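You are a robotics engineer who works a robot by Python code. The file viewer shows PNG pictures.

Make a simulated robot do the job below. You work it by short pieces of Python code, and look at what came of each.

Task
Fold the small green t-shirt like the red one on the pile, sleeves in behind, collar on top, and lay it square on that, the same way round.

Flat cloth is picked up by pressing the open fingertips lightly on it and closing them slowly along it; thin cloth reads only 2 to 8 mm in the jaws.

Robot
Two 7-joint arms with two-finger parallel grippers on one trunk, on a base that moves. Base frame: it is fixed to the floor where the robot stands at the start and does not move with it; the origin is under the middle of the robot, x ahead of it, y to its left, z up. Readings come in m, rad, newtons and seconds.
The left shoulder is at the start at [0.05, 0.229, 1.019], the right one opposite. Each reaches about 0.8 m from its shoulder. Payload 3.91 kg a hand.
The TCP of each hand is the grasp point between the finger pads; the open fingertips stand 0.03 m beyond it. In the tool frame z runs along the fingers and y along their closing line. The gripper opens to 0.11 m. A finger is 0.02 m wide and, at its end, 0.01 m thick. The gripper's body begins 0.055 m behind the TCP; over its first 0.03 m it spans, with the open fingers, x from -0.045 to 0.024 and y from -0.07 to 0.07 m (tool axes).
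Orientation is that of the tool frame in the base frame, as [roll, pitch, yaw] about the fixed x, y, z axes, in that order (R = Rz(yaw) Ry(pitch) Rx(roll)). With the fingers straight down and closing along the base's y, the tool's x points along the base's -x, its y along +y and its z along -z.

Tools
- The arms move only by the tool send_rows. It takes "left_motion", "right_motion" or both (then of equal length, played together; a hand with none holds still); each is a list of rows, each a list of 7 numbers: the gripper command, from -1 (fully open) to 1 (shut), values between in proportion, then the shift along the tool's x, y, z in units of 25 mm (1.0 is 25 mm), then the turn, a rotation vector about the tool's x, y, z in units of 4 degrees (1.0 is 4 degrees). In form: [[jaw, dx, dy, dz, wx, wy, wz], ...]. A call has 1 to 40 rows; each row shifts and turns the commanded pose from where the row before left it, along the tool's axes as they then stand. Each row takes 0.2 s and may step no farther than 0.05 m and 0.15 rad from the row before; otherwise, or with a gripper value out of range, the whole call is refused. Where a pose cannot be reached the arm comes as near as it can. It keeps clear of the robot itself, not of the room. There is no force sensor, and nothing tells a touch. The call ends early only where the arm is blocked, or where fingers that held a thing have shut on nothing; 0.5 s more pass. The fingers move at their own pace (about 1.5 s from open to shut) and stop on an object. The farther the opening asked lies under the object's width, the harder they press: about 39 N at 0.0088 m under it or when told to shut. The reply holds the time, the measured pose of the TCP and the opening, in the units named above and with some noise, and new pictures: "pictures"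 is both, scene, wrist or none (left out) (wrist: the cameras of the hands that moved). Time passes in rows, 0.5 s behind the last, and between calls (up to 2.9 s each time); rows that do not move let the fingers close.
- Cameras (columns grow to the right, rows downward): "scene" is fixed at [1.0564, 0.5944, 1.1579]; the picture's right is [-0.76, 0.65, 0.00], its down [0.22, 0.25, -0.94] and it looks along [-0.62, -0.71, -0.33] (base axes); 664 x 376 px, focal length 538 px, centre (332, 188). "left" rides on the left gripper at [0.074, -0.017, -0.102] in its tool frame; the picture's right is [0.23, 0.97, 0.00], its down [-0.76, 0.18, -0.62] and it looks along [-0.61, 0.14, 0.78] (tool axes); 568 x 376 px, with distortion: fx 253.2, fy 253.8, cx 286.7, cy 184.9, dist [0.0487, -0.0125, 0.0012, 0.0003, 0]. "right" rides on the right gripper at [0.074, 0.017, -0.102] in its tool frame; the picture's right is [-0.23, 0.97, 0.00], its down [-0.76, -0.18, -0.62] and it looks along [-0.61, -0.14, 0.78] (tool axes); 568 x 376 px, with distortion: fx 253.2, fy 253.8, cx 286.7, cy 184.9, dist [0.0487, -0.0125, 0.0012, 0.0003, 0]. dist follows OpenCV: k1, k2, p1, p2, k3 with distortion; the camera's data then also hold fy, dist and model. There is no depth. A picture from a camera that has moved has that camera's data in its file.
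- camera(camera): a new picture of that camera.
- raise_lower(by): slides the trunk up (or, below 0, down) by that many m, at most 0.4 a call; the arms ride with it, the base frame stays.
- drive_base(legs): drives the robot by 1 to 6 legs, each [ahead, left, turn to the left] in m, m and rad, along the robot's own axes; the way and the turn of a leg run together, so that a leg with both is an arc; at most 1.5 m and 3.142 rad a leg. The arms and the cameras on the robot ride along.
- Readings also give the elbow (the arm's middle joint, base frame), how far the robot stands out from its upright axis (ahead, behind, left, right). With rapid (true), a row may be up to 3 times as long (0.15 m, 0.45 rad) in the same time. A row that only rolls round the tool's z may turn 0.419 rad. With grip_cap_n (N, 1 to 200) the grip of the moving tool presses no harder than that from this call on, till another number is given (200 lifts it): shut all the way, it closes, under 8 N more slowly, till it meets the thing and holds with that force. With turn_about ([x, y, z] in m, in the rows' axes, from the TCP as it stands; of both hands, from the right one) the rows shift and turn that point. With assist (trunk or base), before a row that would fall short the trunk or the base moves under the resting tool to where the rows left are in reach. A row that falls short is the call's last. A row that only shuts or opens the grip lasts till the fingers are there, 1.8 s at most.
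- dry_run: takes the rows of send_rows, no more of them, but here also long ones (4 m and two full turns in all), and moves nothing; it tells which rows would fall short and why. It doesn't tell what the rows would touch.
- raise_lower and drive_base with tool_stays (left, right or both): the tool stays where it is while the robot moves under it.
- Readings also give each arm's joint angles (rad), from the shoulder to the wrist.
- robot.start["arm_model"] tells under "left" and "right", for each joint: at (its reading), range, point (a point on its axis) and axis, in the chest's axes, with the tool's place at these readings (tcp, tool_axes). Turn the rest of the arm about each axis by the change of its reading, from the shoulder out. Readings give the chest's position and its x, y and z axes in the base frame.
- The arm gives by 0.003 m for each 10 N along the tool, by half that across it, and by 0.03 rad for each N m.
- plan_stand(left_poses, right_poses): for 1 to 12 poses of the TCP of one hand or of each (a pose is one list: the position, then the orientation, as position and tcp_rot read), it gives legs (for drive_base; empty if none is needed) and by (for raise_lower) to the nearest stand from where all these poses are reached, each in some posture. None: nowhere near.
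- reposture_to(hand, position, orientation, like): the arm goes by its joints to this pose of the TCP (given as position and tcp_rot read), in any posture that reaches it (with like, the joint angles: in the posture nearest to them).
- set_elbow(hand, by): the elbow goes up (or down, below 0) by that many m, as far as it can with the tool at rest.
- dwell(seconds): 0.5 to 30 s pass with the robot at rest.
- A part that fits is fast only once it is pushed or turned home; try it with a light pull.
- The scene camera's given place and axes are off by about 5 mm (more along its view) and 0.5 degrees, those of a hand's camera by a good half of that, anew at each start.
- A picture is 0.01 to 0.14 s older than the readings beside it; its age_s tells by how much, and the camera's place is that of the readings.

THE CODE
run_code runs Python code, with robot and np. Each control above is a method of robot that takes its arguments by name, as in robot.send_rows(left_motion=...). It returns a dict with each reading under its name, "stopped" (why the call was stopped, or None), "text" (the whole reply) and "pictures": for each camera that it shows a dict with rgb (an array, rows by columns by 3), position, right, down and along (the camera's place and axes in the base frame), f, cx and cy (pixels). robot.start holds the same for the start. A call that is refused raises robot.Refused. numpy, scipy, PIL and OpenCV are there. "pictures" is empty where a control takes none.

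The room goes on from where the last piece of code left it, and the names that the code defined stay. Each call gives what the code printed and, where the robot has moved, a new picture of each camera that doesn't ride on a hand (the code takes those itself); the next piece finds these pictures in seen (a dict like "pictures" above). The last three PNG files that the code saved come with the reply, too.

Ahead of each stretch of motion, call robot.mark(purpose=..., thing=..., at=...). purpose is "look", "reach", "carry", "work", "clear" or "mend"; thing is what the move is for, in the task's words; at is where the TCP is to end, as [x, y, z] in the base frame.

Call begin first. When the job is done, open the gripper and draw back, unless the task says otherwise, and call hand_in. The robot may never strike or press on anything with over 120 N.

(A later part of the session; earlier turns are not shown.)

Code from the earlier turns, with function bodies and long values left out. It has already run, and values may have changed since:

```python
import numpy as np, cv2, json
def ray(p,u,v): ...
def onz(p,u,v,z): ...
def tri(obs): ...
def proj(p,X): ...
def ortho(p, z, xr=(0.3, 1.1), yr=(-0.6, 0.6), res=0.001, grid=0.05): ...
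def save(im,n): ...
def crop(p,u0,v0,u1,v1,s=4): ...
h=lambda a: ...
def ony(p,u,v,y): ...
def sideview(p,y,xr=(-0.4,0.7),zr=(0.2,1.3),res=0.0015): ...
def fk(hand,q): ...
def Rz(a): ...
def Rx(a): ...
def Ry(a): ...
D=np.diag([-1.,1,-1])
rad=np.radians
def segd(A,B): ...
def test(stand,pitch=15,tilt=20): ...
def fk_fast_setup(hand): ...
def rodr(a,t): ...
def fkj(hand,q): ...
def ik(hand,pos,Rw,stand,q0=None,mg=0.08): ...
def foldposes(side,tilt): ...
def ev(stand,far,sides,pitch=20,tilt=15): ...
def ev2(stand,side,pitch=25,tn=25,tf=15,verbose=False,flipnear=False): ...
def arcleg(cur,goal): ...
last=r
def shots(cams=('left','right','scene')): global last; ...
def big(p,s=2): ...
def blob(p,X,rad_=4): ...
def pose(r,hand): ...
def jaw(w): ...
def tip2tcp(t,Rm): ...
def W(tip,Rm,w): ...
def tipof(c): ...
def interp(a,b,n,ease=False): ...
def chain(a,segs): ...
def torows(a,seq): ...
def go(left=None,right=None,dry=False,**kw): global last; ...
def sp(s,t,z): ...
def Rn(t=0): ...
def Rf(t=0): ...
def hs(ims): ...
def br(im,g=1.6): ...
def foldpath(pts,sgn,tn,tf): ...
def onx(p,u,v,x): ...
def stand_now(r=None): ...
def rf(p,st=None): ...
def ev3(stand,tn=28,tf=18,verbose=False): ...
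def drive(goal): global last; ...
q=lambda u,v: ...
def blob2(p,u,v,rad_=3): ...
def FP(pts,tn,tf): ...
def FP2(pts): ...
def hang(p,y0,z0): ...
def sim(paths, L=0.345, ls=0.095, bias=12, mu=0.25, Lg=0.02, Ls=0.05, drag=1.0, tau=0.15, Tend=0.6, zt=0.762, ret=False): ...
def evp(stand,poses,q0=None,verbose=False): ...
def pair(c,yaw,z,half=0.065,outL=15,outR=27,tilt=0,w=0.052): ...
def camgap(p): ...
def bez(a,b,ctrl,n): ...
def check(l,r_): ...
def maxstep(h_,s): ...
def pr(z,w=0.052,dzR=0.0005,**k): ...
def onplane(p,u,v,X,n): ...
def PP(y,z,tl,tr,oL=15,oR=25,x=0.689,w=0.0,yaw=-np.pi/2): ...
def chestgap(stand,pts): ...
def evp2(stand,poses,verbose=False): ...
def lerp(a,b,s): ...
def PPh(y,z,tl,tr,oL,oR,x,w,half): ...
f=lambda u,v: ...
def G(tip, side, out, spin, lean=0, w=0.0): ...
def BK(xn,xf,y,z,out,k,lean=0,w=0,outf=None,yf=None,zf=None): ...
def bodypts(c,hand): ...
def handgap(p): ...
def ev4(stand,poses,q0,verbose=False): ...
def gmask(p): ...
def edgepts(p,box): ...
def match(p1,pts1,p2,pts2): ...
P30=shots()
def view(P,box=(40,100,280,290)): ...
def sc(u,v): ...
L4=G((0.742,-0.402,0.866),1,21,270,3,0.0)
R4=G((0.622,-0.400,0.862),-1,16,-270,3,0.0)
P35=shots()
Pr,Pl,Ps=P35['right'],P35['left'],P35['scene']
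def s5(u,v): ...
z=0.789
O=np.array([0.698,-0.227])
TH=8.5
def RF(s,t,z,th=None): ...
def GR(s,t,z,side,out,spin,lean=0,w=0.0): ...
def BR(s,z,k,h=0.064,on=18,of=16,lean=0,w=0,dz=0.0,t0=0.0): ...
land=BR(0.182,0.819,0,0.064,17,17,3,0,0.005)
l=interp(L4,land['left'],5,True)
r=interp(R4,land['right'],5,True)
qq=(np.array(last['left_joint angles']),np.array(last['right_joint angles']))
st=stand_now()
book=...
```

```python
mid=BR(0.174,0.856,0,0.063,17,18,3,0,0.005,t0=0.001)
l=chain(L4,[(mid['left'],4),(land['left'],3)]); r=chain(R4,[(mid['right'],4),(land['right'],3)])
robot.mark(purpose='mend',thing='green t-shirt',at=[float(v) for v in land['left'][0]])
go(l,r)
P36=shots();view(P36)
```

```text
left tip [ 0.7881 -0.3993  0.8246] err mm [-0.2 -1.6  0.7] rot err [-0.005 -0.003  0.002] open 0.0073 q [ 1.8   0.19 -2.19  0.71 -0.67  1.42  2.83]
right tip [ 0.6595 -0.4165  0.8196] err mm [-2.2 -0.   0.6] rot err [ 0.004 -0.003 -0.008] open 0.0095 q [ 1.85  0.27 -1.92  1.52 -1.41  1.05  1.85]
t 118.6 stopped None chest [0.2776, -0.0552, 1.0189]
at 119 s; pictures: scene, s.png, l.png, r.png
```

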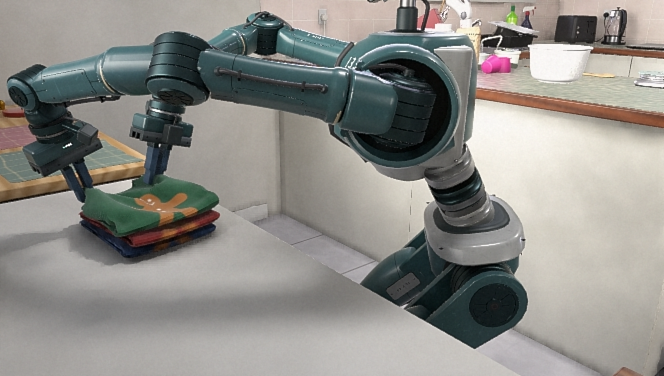

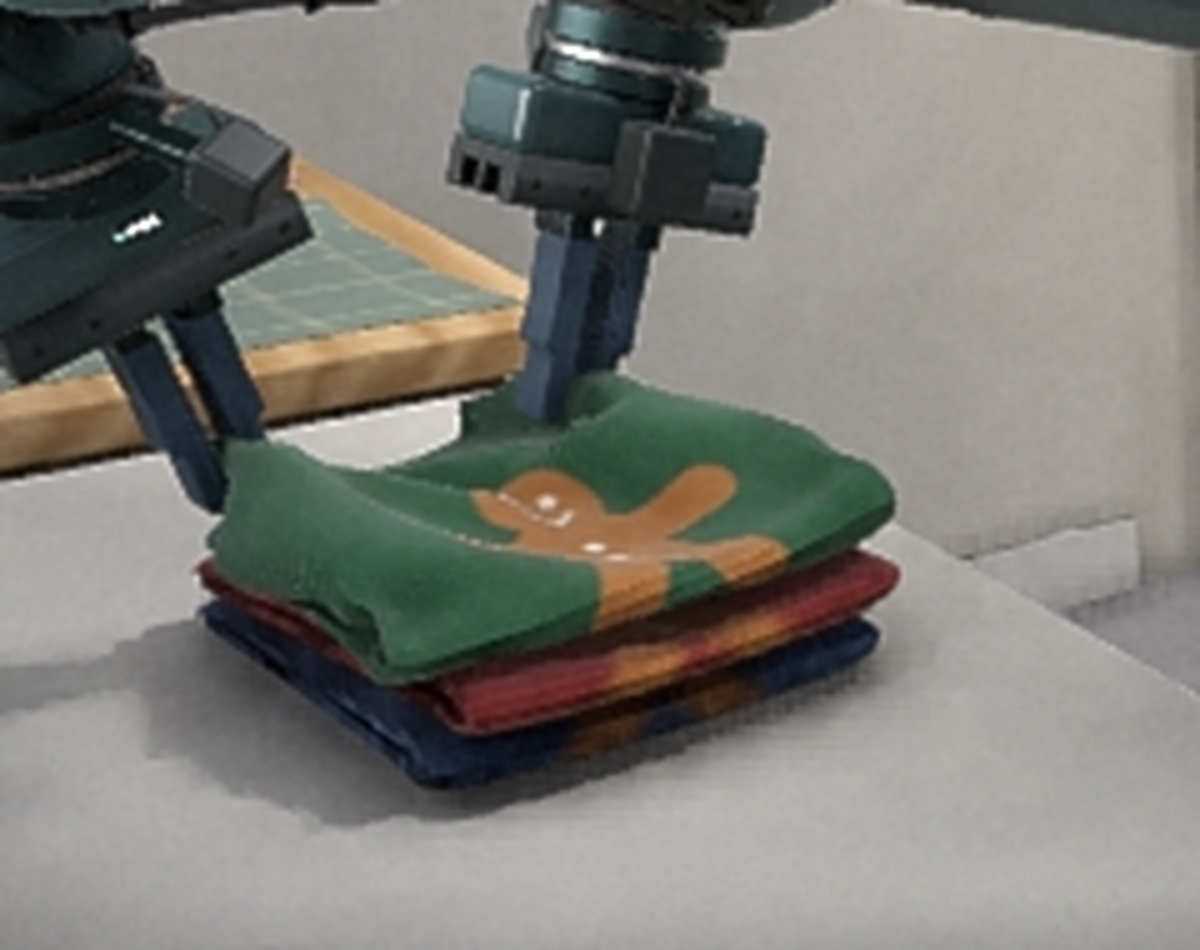

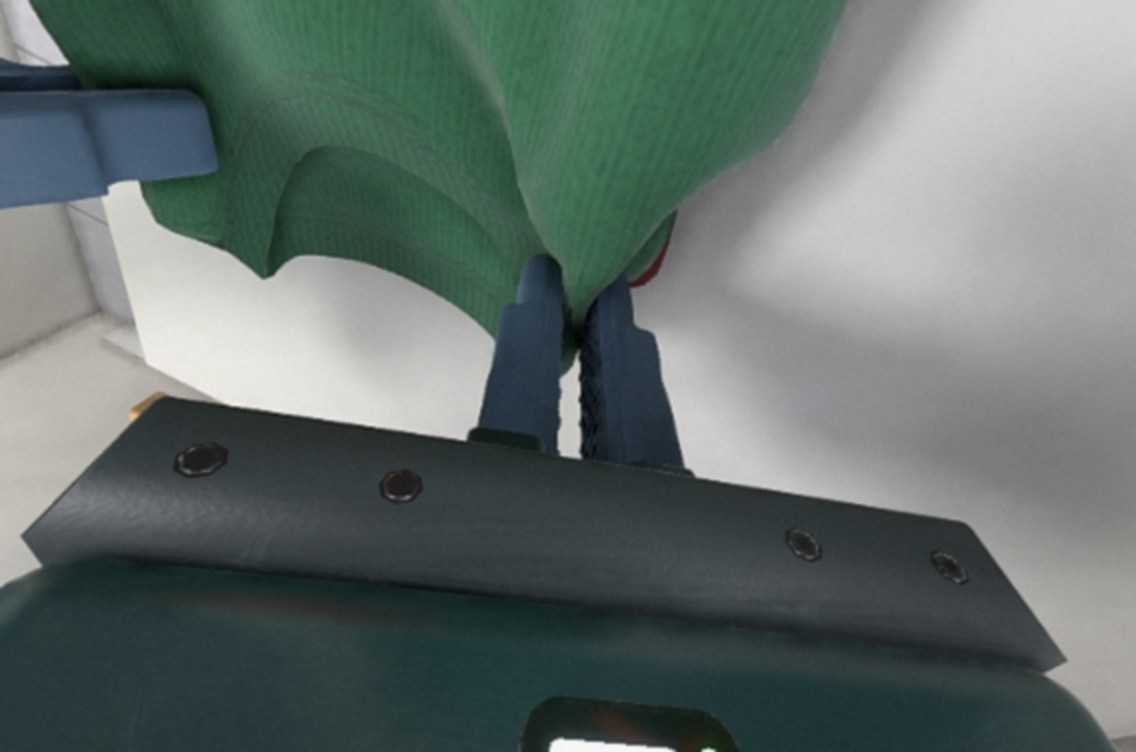

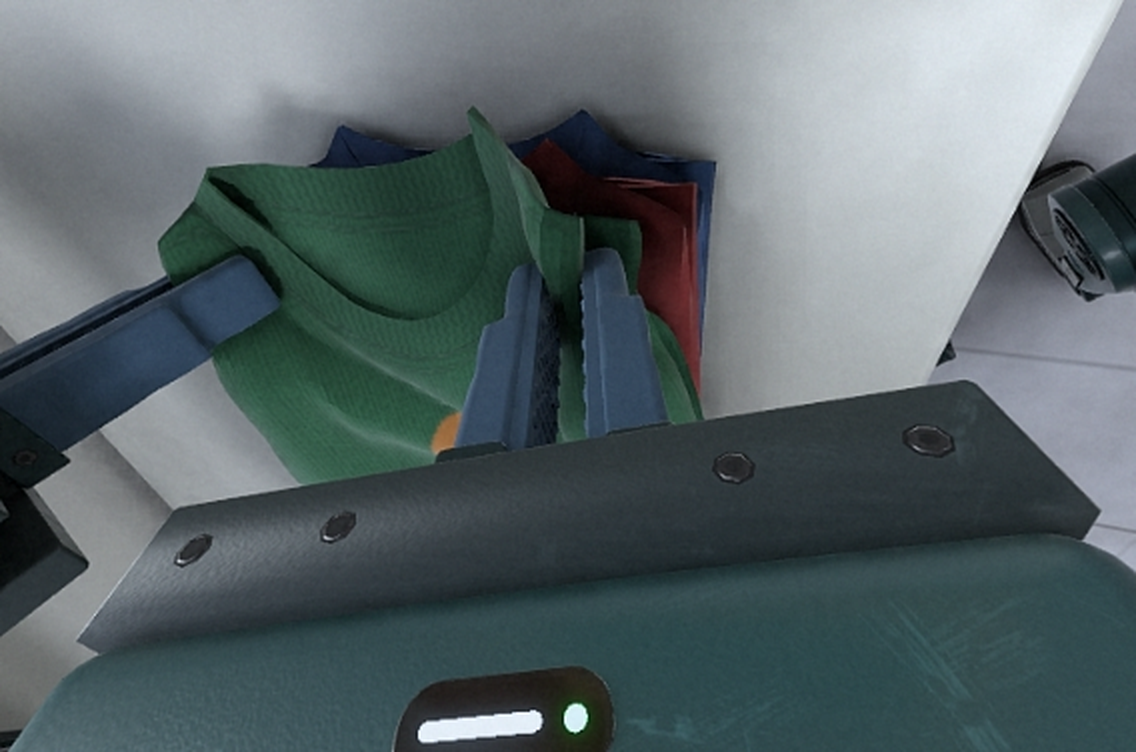

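```python
def toRF(p):
    th=rad(TH);d=np.asarray(p)[:2]-O
    return np.round([d@np.array([np.sin(th),-np.cos(th)]),d@np.array([np.cos(th),np.sin(th)]),p[2]],3)
lo=BR(0.182,0.819,0,0.064,17,17,3,0.02,0.005)
robot.mark(purpose='mend',thing='green t-shirt',at=[float(v) for v in lo['left'][0]])
go([lo['left']]*2,[lo['right']]*2)
P37=shots();view(P37)
```

```text
left tip [ 0.788  -0.3993  0.8246] err mm [-0.3 -1.6  0.7] rot err [-0.005 -0.003  0.002] open 0.0206 q [ 1.8   0.19 -2.19  0.71 -0.67  1.42  2.83]
right tip [ 0.6592 -0.4165  0.819 ] err mm [-2.5 -0.  -0. ] rot err [ 0.004 -0.003 -0.008] open 0.0203 q [ 1.85  0.27 -1.92  1.52 -1.41  1.05  1.86]
t 123.9 stopped None chest [0.2776, -0.0552, 1.0188]
at 124 s; pictures: scene, s.png, l.png, r.png
```

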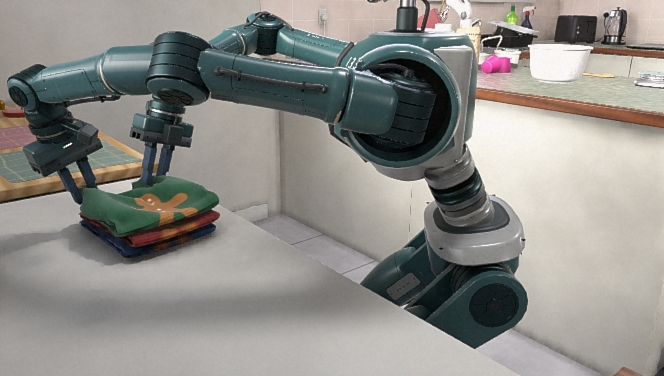

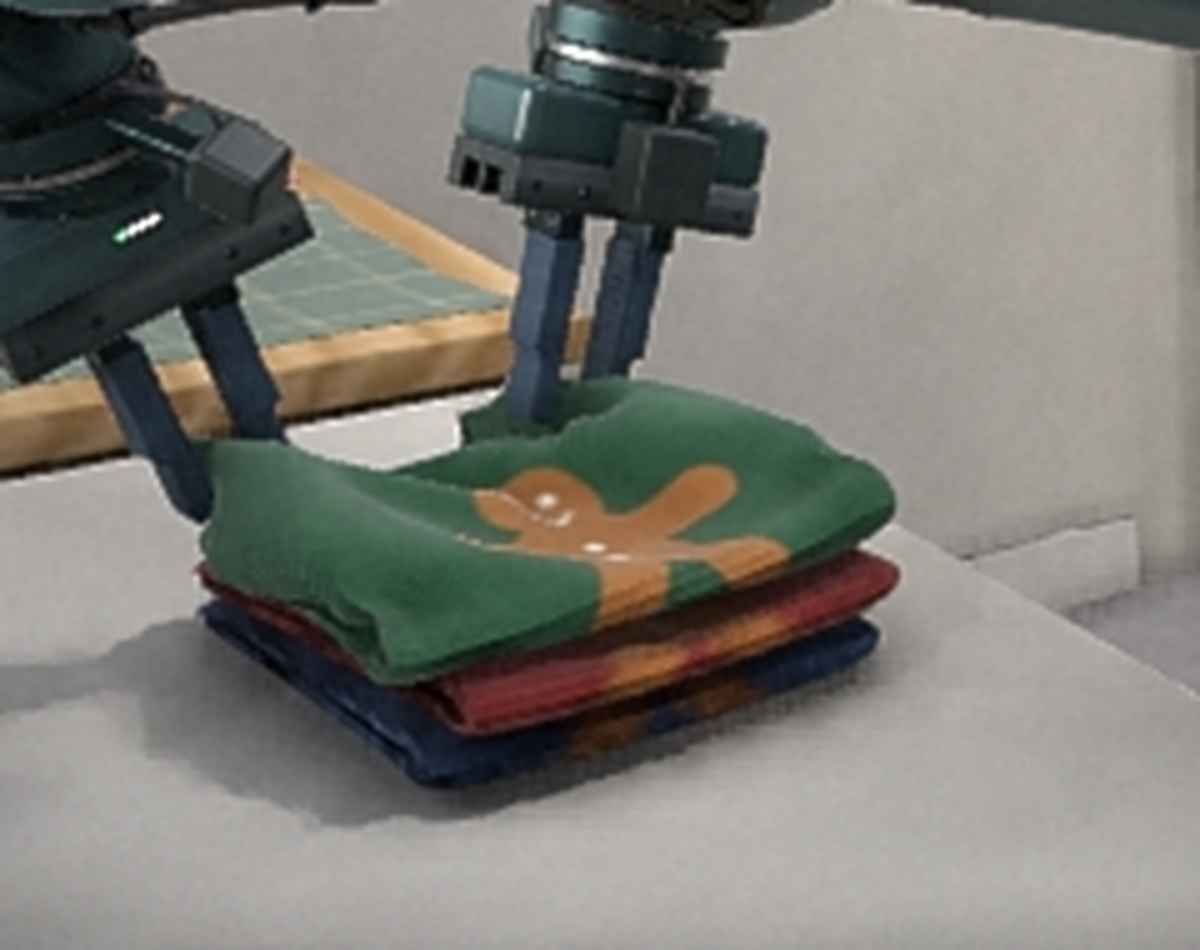

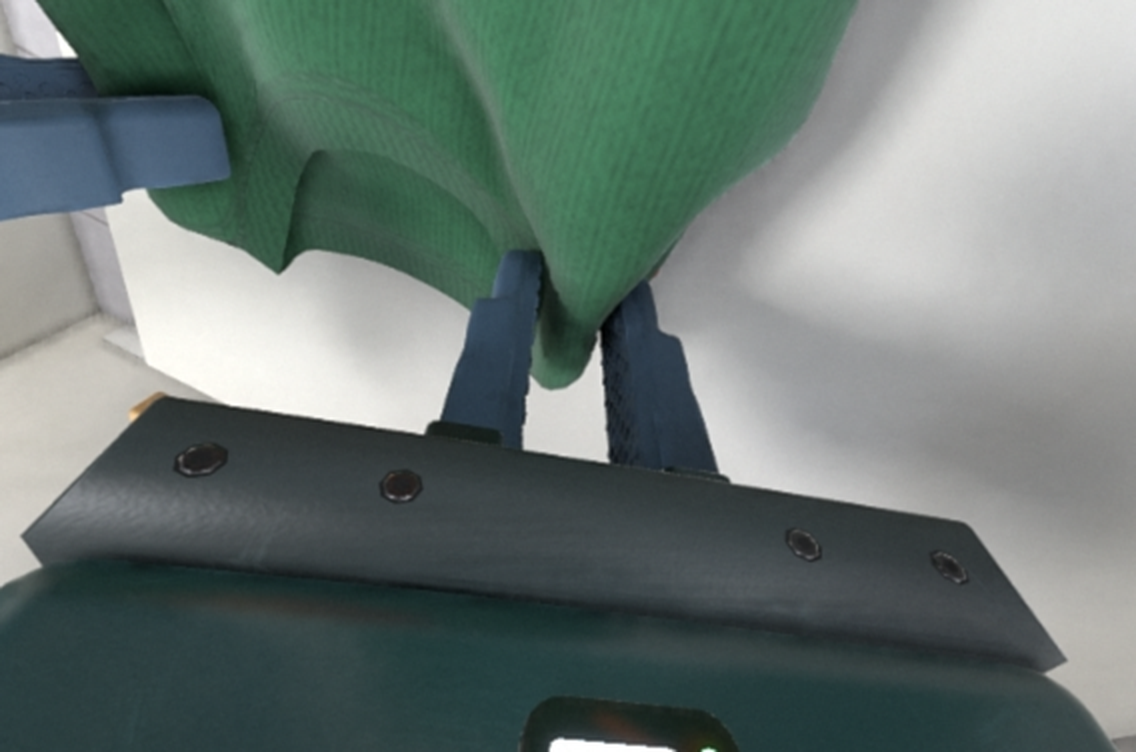

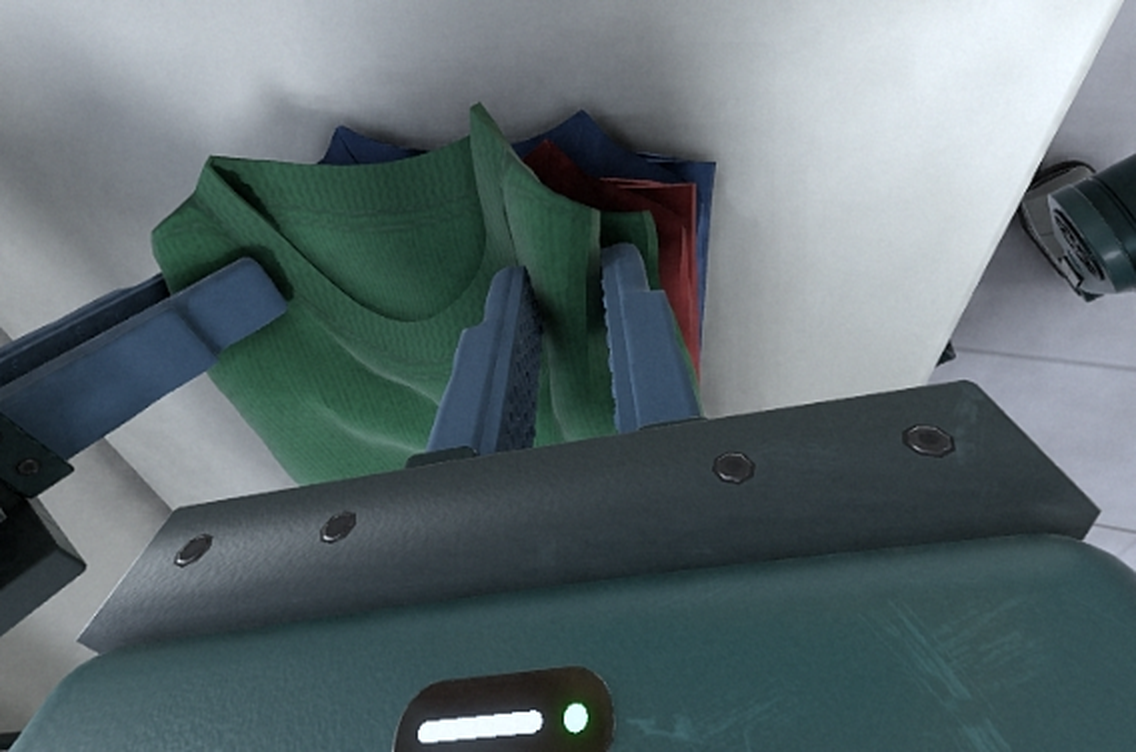

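```python
lo2=BR(0.182,0.8205,0,0.066,15,15,3,0.036,0.005)
print(handgap(lo2))
robot.mark(purpose='mend',thing='green t-shirt',at=[float(v) for v in lo2['left'][0]])
go(interp(lo['left'],lo2['left'],3),interp(lo['right'],lo2['right'],3))
P38=shots();view(P38)
```

```text
0.041136465527368465
left tip [ 0.7903 -0.3995  0.8267] err mm [ 0.1 -2.2  1.2] rot err [ 0.    -0.     0.009] open 0.0357 q [ 1.82  0.18 -2.21  0.73 -0.69  1.4   2.86]
right tip [ 0.6576 -0.4165  0.8204] err mm [-2.   0.1 -0.1] rot err [ 0.008 -0.001 -0.006] open 0.0364 q [ 1.85  0.26 -1.91  1.49 -1.38  1.09  1.83]
t 125.1 stopped None chest [0.2776, -0.0553, 1.0188]
at 125 s; pictures: scene, s.png, l.png, r.png
```

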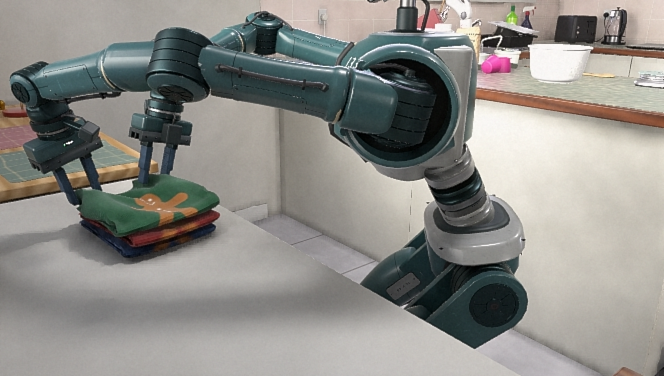

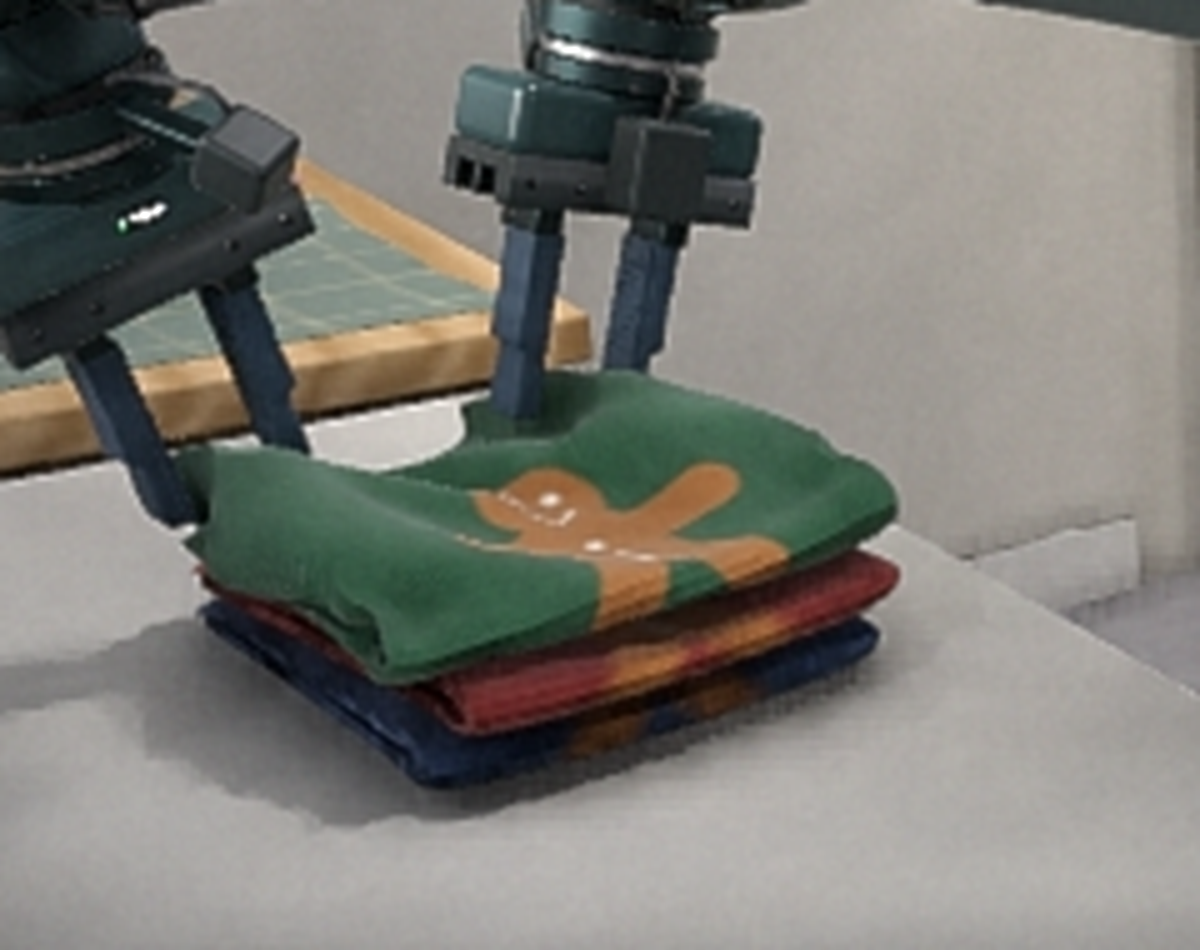

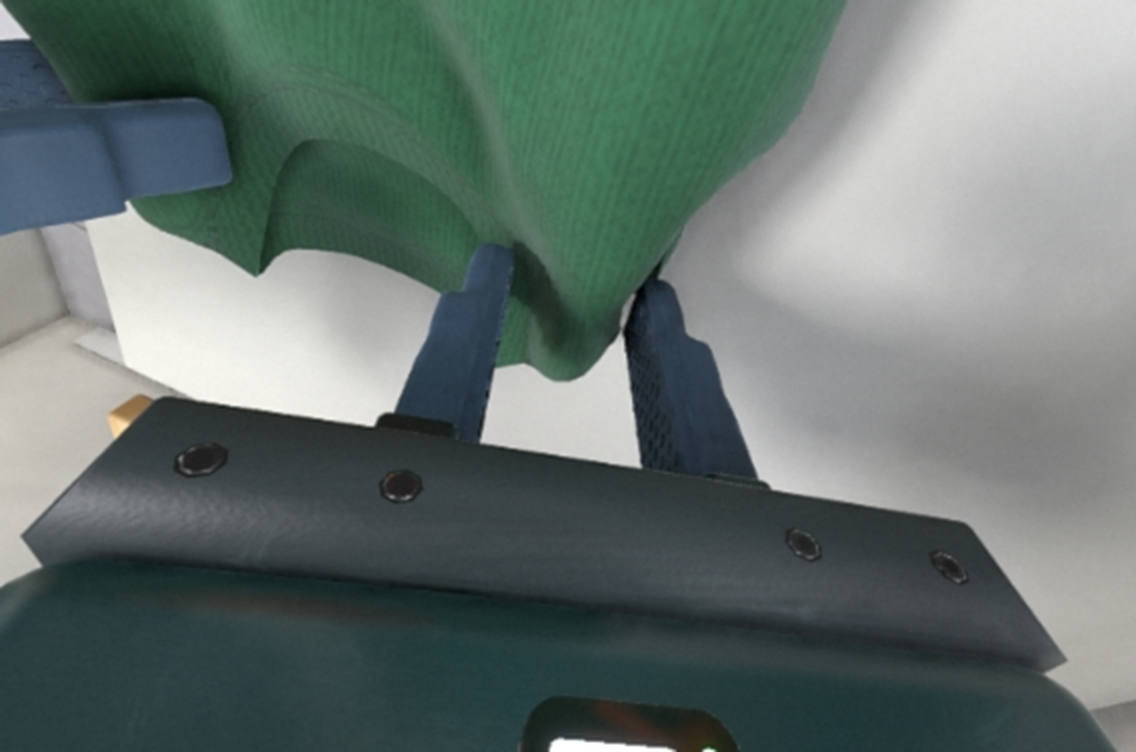

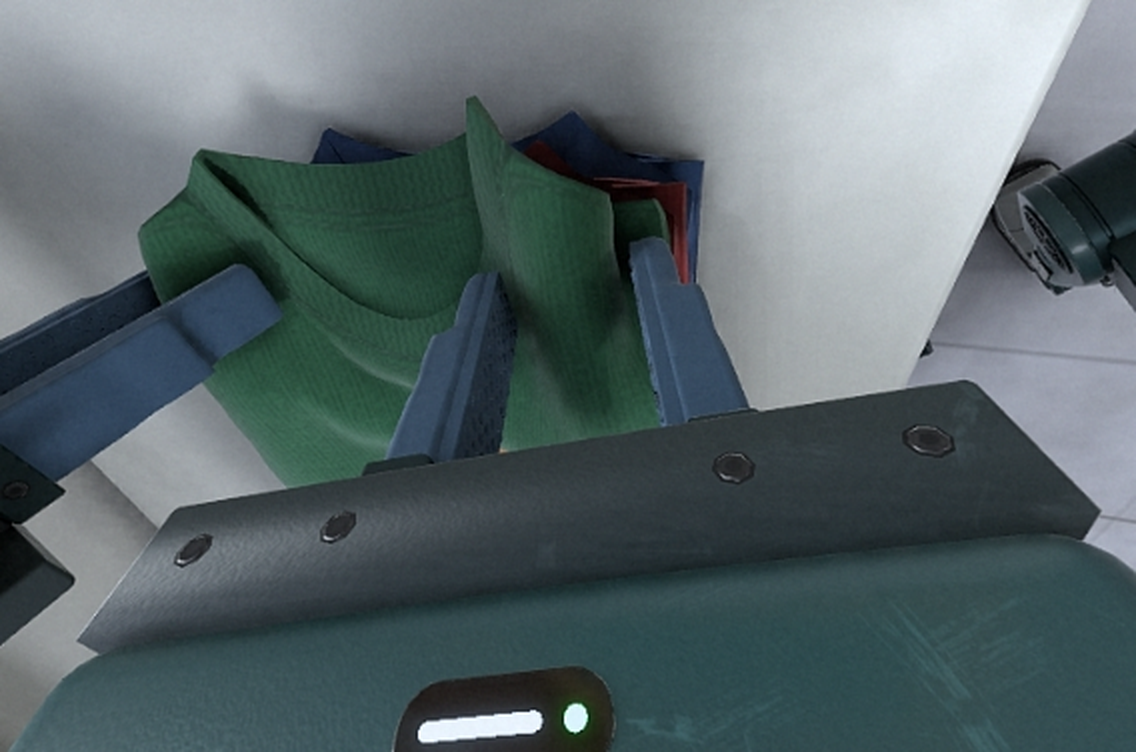

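```python
Pr,Pl,Ps=P38['right'],P38['left'],P38['scene']
for zz in (0.805,0.82):
    print(zz,'far side',[tuple(toRF(onz(Pl,u/2,v/2,zz))[:2]) for u,v in [(660,265),(700,205),(775,145),(812,75),(845,0)]])
    print(zz,'near',[tuple(toRF(onz(Pr,u/2,v/2,zz))[:2]) for u,v in [(657,200),(668,235)]])
    print(zz,'near P36',[tuple(toRF(onz(P36['right'],u/2,v/2,zz))[:2]) for u,v in [(640,222),(680,345),(702,415)]])
X,e=tri([(Pl,258/2,275/2),(Pr,472/2,96/2)]);print('near neck',toRF(X),e)
X,e=tri([(Pl,498/2,367/2),(Pr,203/2,149/2)]);print('far neck',toRF(X),e)
X,e=tri([(Pl,563/2,380/2),(Pr,141/2,228/2)]);print('far ridge',toRF(X),e)
print('red',[tuple(toRF(p)[:2]) for p in [(0.677,-0.449,0),(0.775,-0.430,0),(0.628,-0.436,0),(0.813,-0.401,0),(0.799,-0.322,0),(0.615,-0.235,0),(0.782,-0.219,0)]])
for zz in (0.795,0.80,0.805):
  print('green fold far',toRF(onz(Ps,*s5(390,682),zz)),'near',toRF(onz(Ps,*s5(893,520),zz)),'mid',toRF(onz(Ps,*s5(630,622),zz)))
save(crop(Ps,60,160,240,280,6),'a.png')
```

```text
0.805 far side [(np.float64(0.178), np.float64(0.088)), (np.float64(0.156), np.float64(0.093)), (np.float64(0.136), np.float64(0.105)), (np.float64(0.119), np.float64(0.106)), (np.float64(0.105), np.float64(0.105))]
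0.805 near [(np.float64(0.2), np.float64(-0.093)), (np.float64(0.189), np.float64(-0.095))]
0.805 near P36 [(np.float64(0.195), np.float64(-0.085)), (np.float64(0.151), np.float64(-0.092)), (np.float64(0.12), np.float64(-0.097))]
0.82 far side [(np.float64(0.171), np.float64(0.088)), (np.float64(0.151), np.float64(0.092)), (np.float64(0.133), np.float64(0.103)), (np.float64(0.118), np.float64(0.104)), (np.float64(0.105), np.float64(0.103))]
0.82 near [(np.float64(0.205), np.float64(-0.095)), (np.float64(0.195), np.float64(-0.097))]
0.82 near P36 [(np.float64(0.2), np.float64(-0.089)), (np.float64(0.162), np.float64(-0.095)), (np.float64(0.134), np.float64(-0.099))]
near neck [ 0.234 -0.053  0.816] [0.0022 0.0022]
far neck [0.236 0.044 0.814] [0.0005 0.0005]
far ridge [0.219 0.072 0.829] [0.0011 0.0011]
red [(np.float64(0.216), np.float64(-0.054)), (np.float64(0.212), np.float64(0.046)), (np.float64(0.196), np.float64(-0.1)), (np.float64(0.189), np.float64(0.088)), (np.float64(0.109), np.float64(0.086)), (np.float64(-0.004), np.float64(-0.083)), (np.float64(0.005), np.float64(0.084))]
green fold far [0.028 0.097 0.795] near [ 0.023 -0.103  0.795] mid [0.012 0.017 0.795]
green fold far [0.017 0.102 0.8  ] near [ 0.012 -0.095  0.8  ] mid [0.002 0.024 0.8  ]
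green fold far [0.007 0.107 0.805] near [ 0.001 -0.087  0.805] mid [-0.009  0.03   0.805]
at 125 s; pictures: a.png
```

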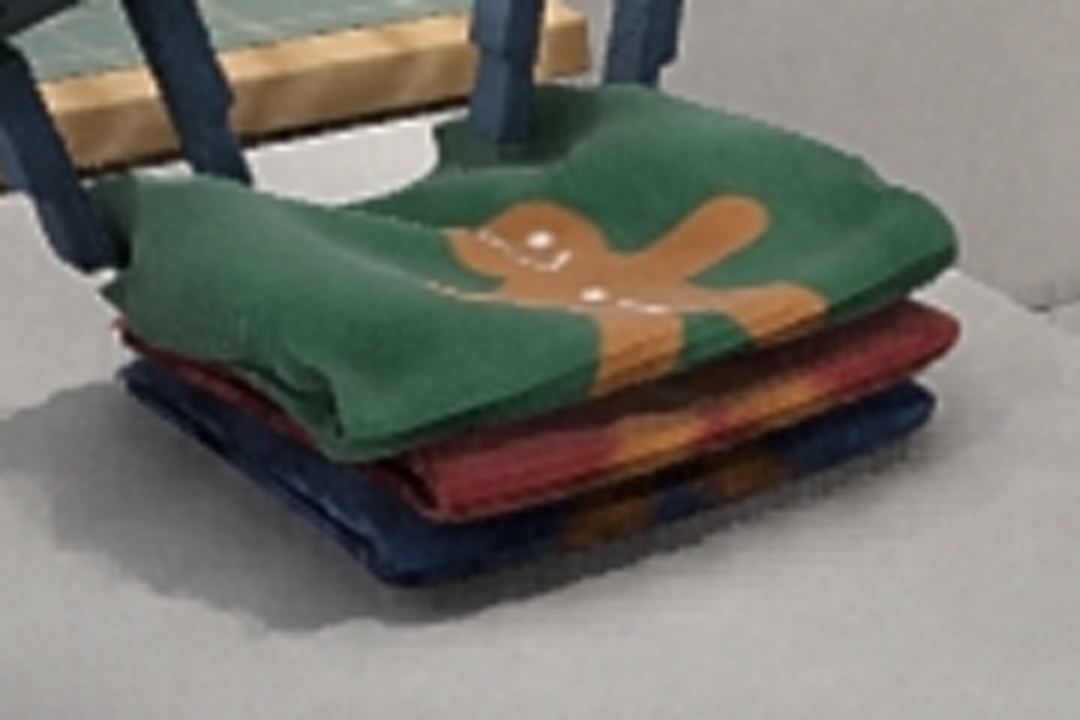

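```python
up1=BR(0.182,0.853,0,0.076,15,15,3,0.046,0.005)
up2={'right':GR(0.12,-0.13,0.985,-1,10,-270,0,0.08),'left':GR(0.15,0.10,0.985,1,12,250,3,0.08)}
l=chain(lo2['left'],[(up1['left'],3),(up2['left'],5)]); r=chain(lo2['right'],[(up1['right'],3),(up2['right'],5)])
x=go(l,r,dry=True)
if 'every row is in reach' in x['text']:
    robot.mark(purpose='clear',thing='green t-shirt',at=[float(v) for v in up2['left'][0]])
    go(l,r)
    P39=shots();view(P39)
```

```text
every row is in reach
left tip [ 0.8177 -0.3625  0.9854] err mm [-1.6 -1.8  0.4] rot err [-0.003 -0.006  0.006] open 0.0798 q [ 2.05  0.2  -2.18  0.6  -0.7   1.71  2.47]
right tip [ 0.5849 -0.3645  0.9856] err mm [-2.1  0.3  0.7] rot err [ 0.003  0.004 -0.002] open 0.0798 q [ 2.16  0.33 -1.73  1.61 -1.07  1.44  1.88]
t 127.5 stopped None chest [0.2779, -0.0551, 1.0198]
at 127 s; pictures: scene, s.png, l.png, r.png
```

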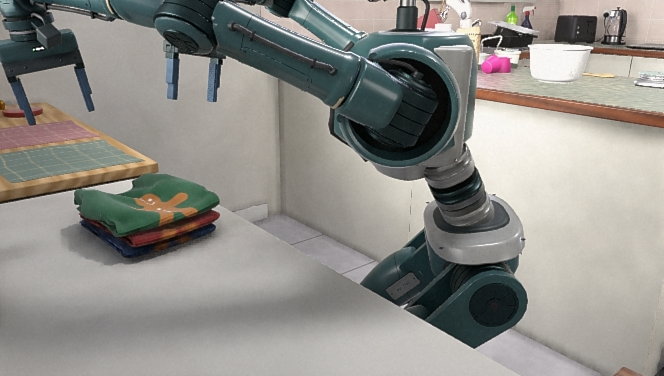

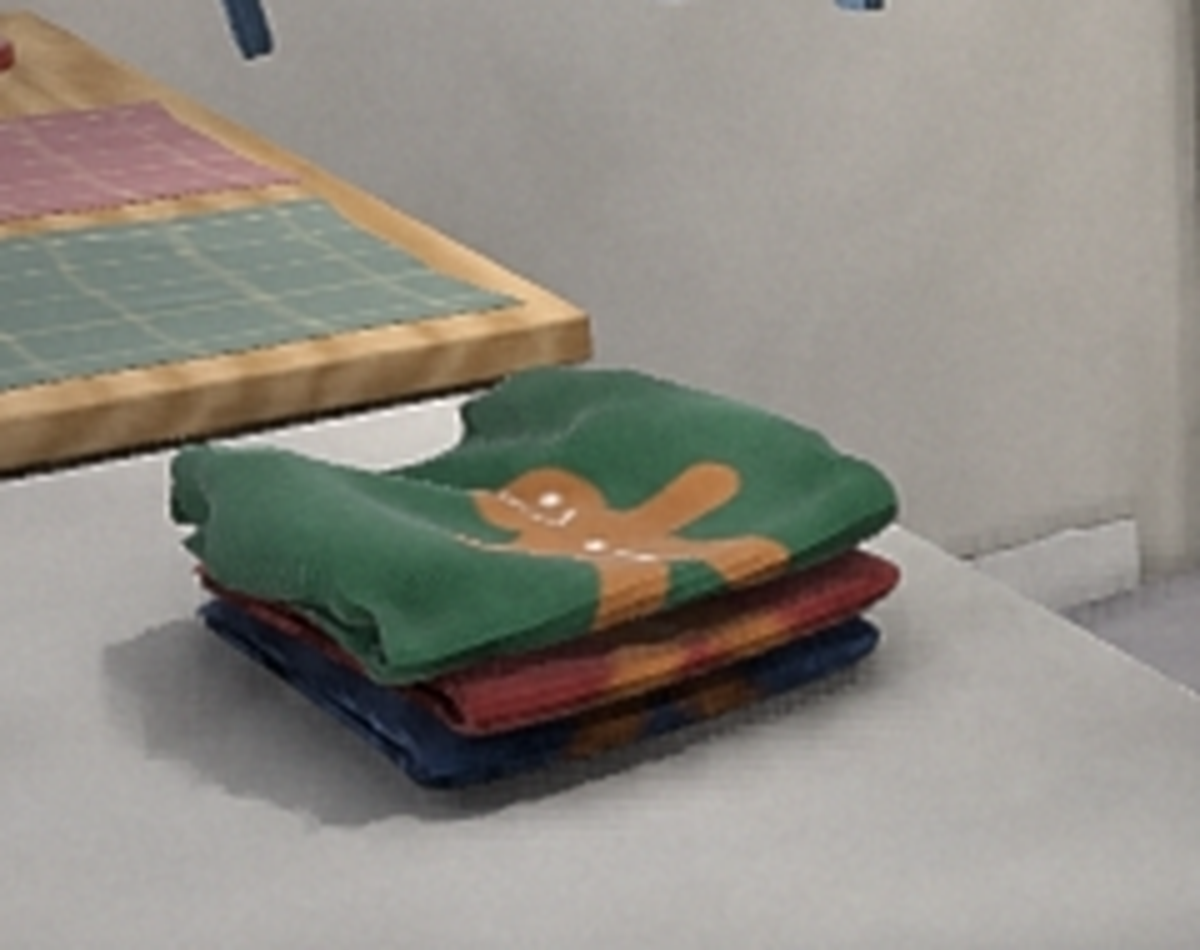

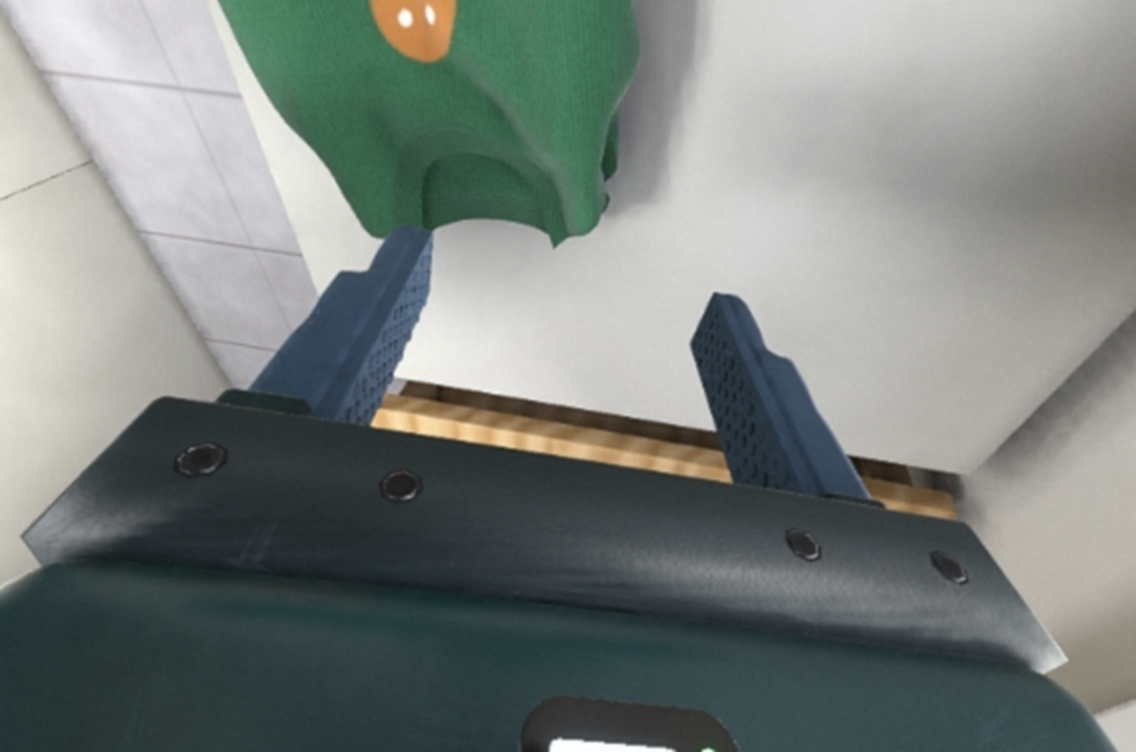

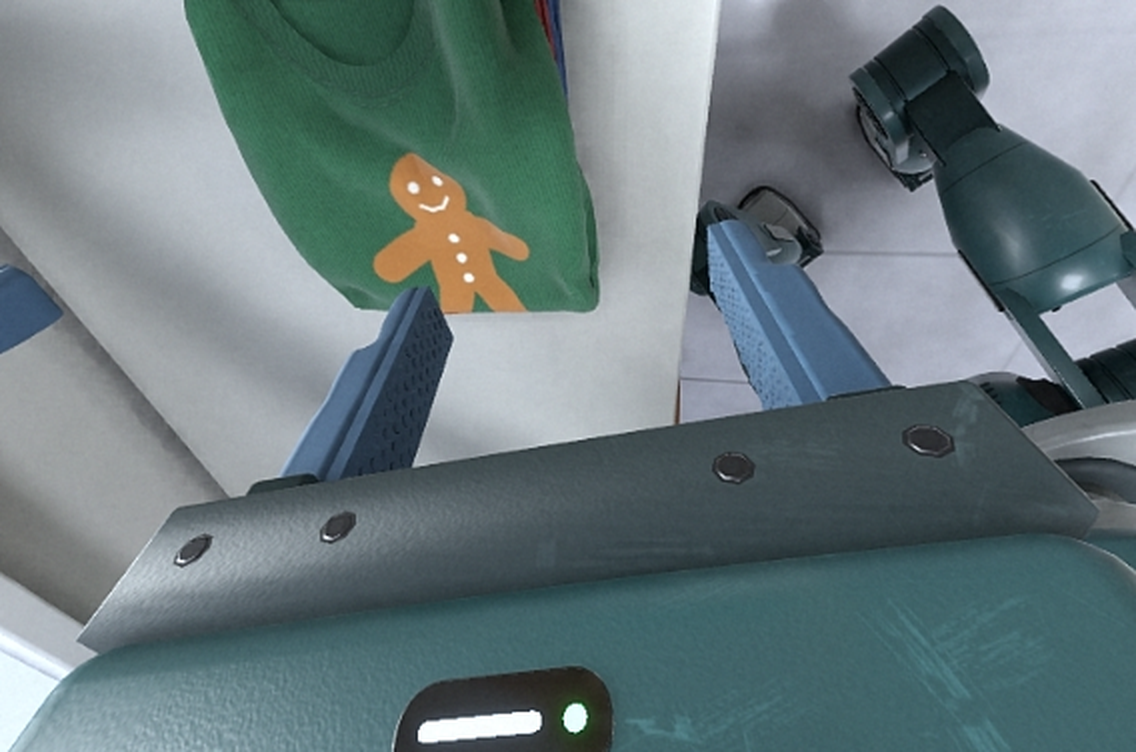

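```python
P40=shots();Pr,Pl,Ps=P40['right'],P40['left'],P40['scene']
def orthoRF(p,z,res=0.0005):
    ss=np.arange(0.28,-0.04,-res);tt=np.arange(0.15,-0.15,-res)
    S_,T_=np.meshgrid(ss,tt,indexing='ij');th=rad(TH)
    X=np.stack([O[0]+S_*np.sin(th)+T_*np.cos(th),O[1]-S_*np.cos(th)+T_*np.sin(th),np.full_like(S_,z)],-1).reshape(-1,3)
    uv=proj(p,X).reshape(len(ss),len(tt),2).astype(np.float32)
    im=cv2.remap(p['rgb'],uv[...,0],uv[...,1],cv2.INTER_CUBIC).copy()
    def px(s,t): return (int(round((0.15-t)/res)),int(round((0.28-s)/res)))
    red=[(0,-0.086),(0.196,-0.096),(0.216,-0.054),(0.2,-0.004),(0.212,0.046),(0.189,0.088),(0.005,0.085)]
    cv2.polylines(im,[np.array([px(*q_) for q_ in red])],True,(255,0,0),1)
    for t in (-0.1,0,0.1): cv2.line(im,px(0.28,t),px(-0.04,t),(255,255,0),1)
    for s in (0,0.1,0.2): cv2.line(im,px(s,0.15),px(s,-0.15),(255,255,0),1)
    return im
save(np.hstack([orthoRF(Pl,0.815),orthoRF(Pr,0.815)]),'a.png')
X,e=tri([(Pl,405/2,18/2),(Pr,437/2,181/2)]);print('eye near',toRF(X),e)
X,e=tri([(Pl,431/2,14/2),(Pr,414/2,187/2)]);print('eye far',toRF(X),e)
# ridge heights from the scene silhouette
for nm,(u,v),t in [('far ridge',(250,446),0.07),('far ridge end',(190,444),0.07),('near ridge',(630,372),-0.07),('near ridge2',(545,367),-0.07),('near mid',(760,410),-0.08),('near fold',(860,462),-0.085)]:
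    o,d=ray(Ps,*s5(u,v));b=np.array([np.cos(rad(TH)),np.sin(rad(TH))]);k=(t-(o[:2]-O)@b)/(d[:2]@b);print(nm,toRF(o+k*d))
print(np.abs(P40['scene']['rgb'][160:270,60:240].astype(int)-P39['scene']['rgb'][160:270,60:240]).mean())
```

```text
eye near [ 0.105 -0.013  0.818] [0.0047 0.0047]
eye far [0.104 0.002 0.82 ] [0.0047 0.0047]
far ridge [0.164 0.07  0.838]
far ridge end [0.213 0.07  0.828]
near ridge [ 0.139 -0.07   0.837]
near ridge2 [ 0.202 -0.07   0.826]
near mid [ 0.069 -0.08   0.835]
near fold [ 0.016 -0.085  0.825]
1.522878787878788
at 127 s; pictures: a.png
```

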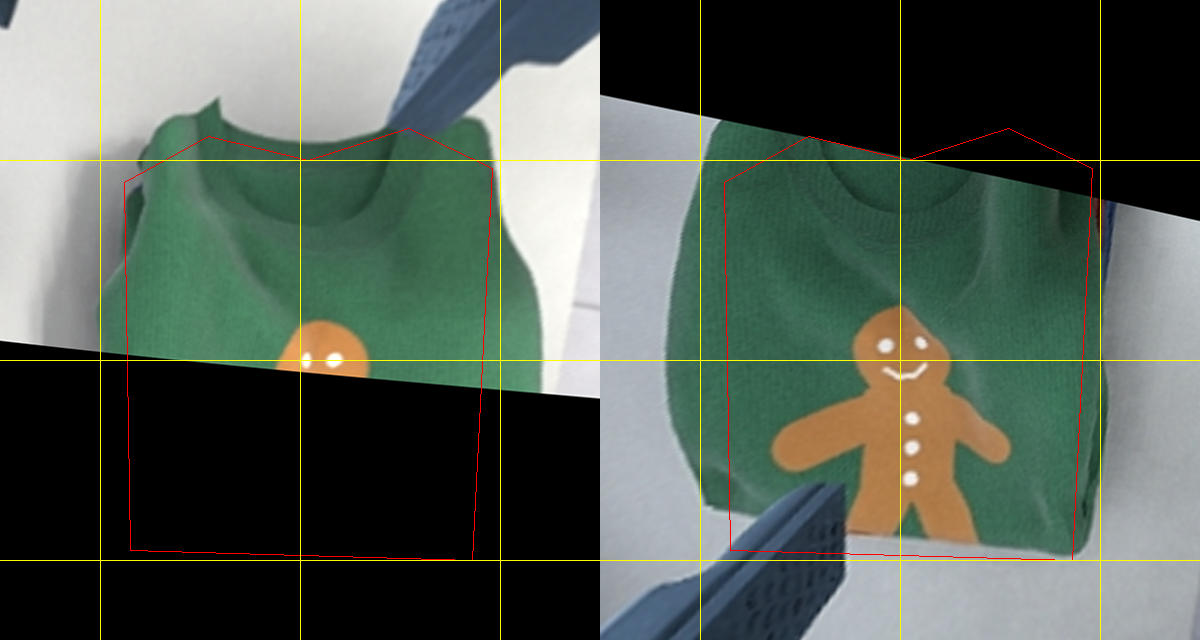

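Request:
hand_in()

```text
Handed in.
```

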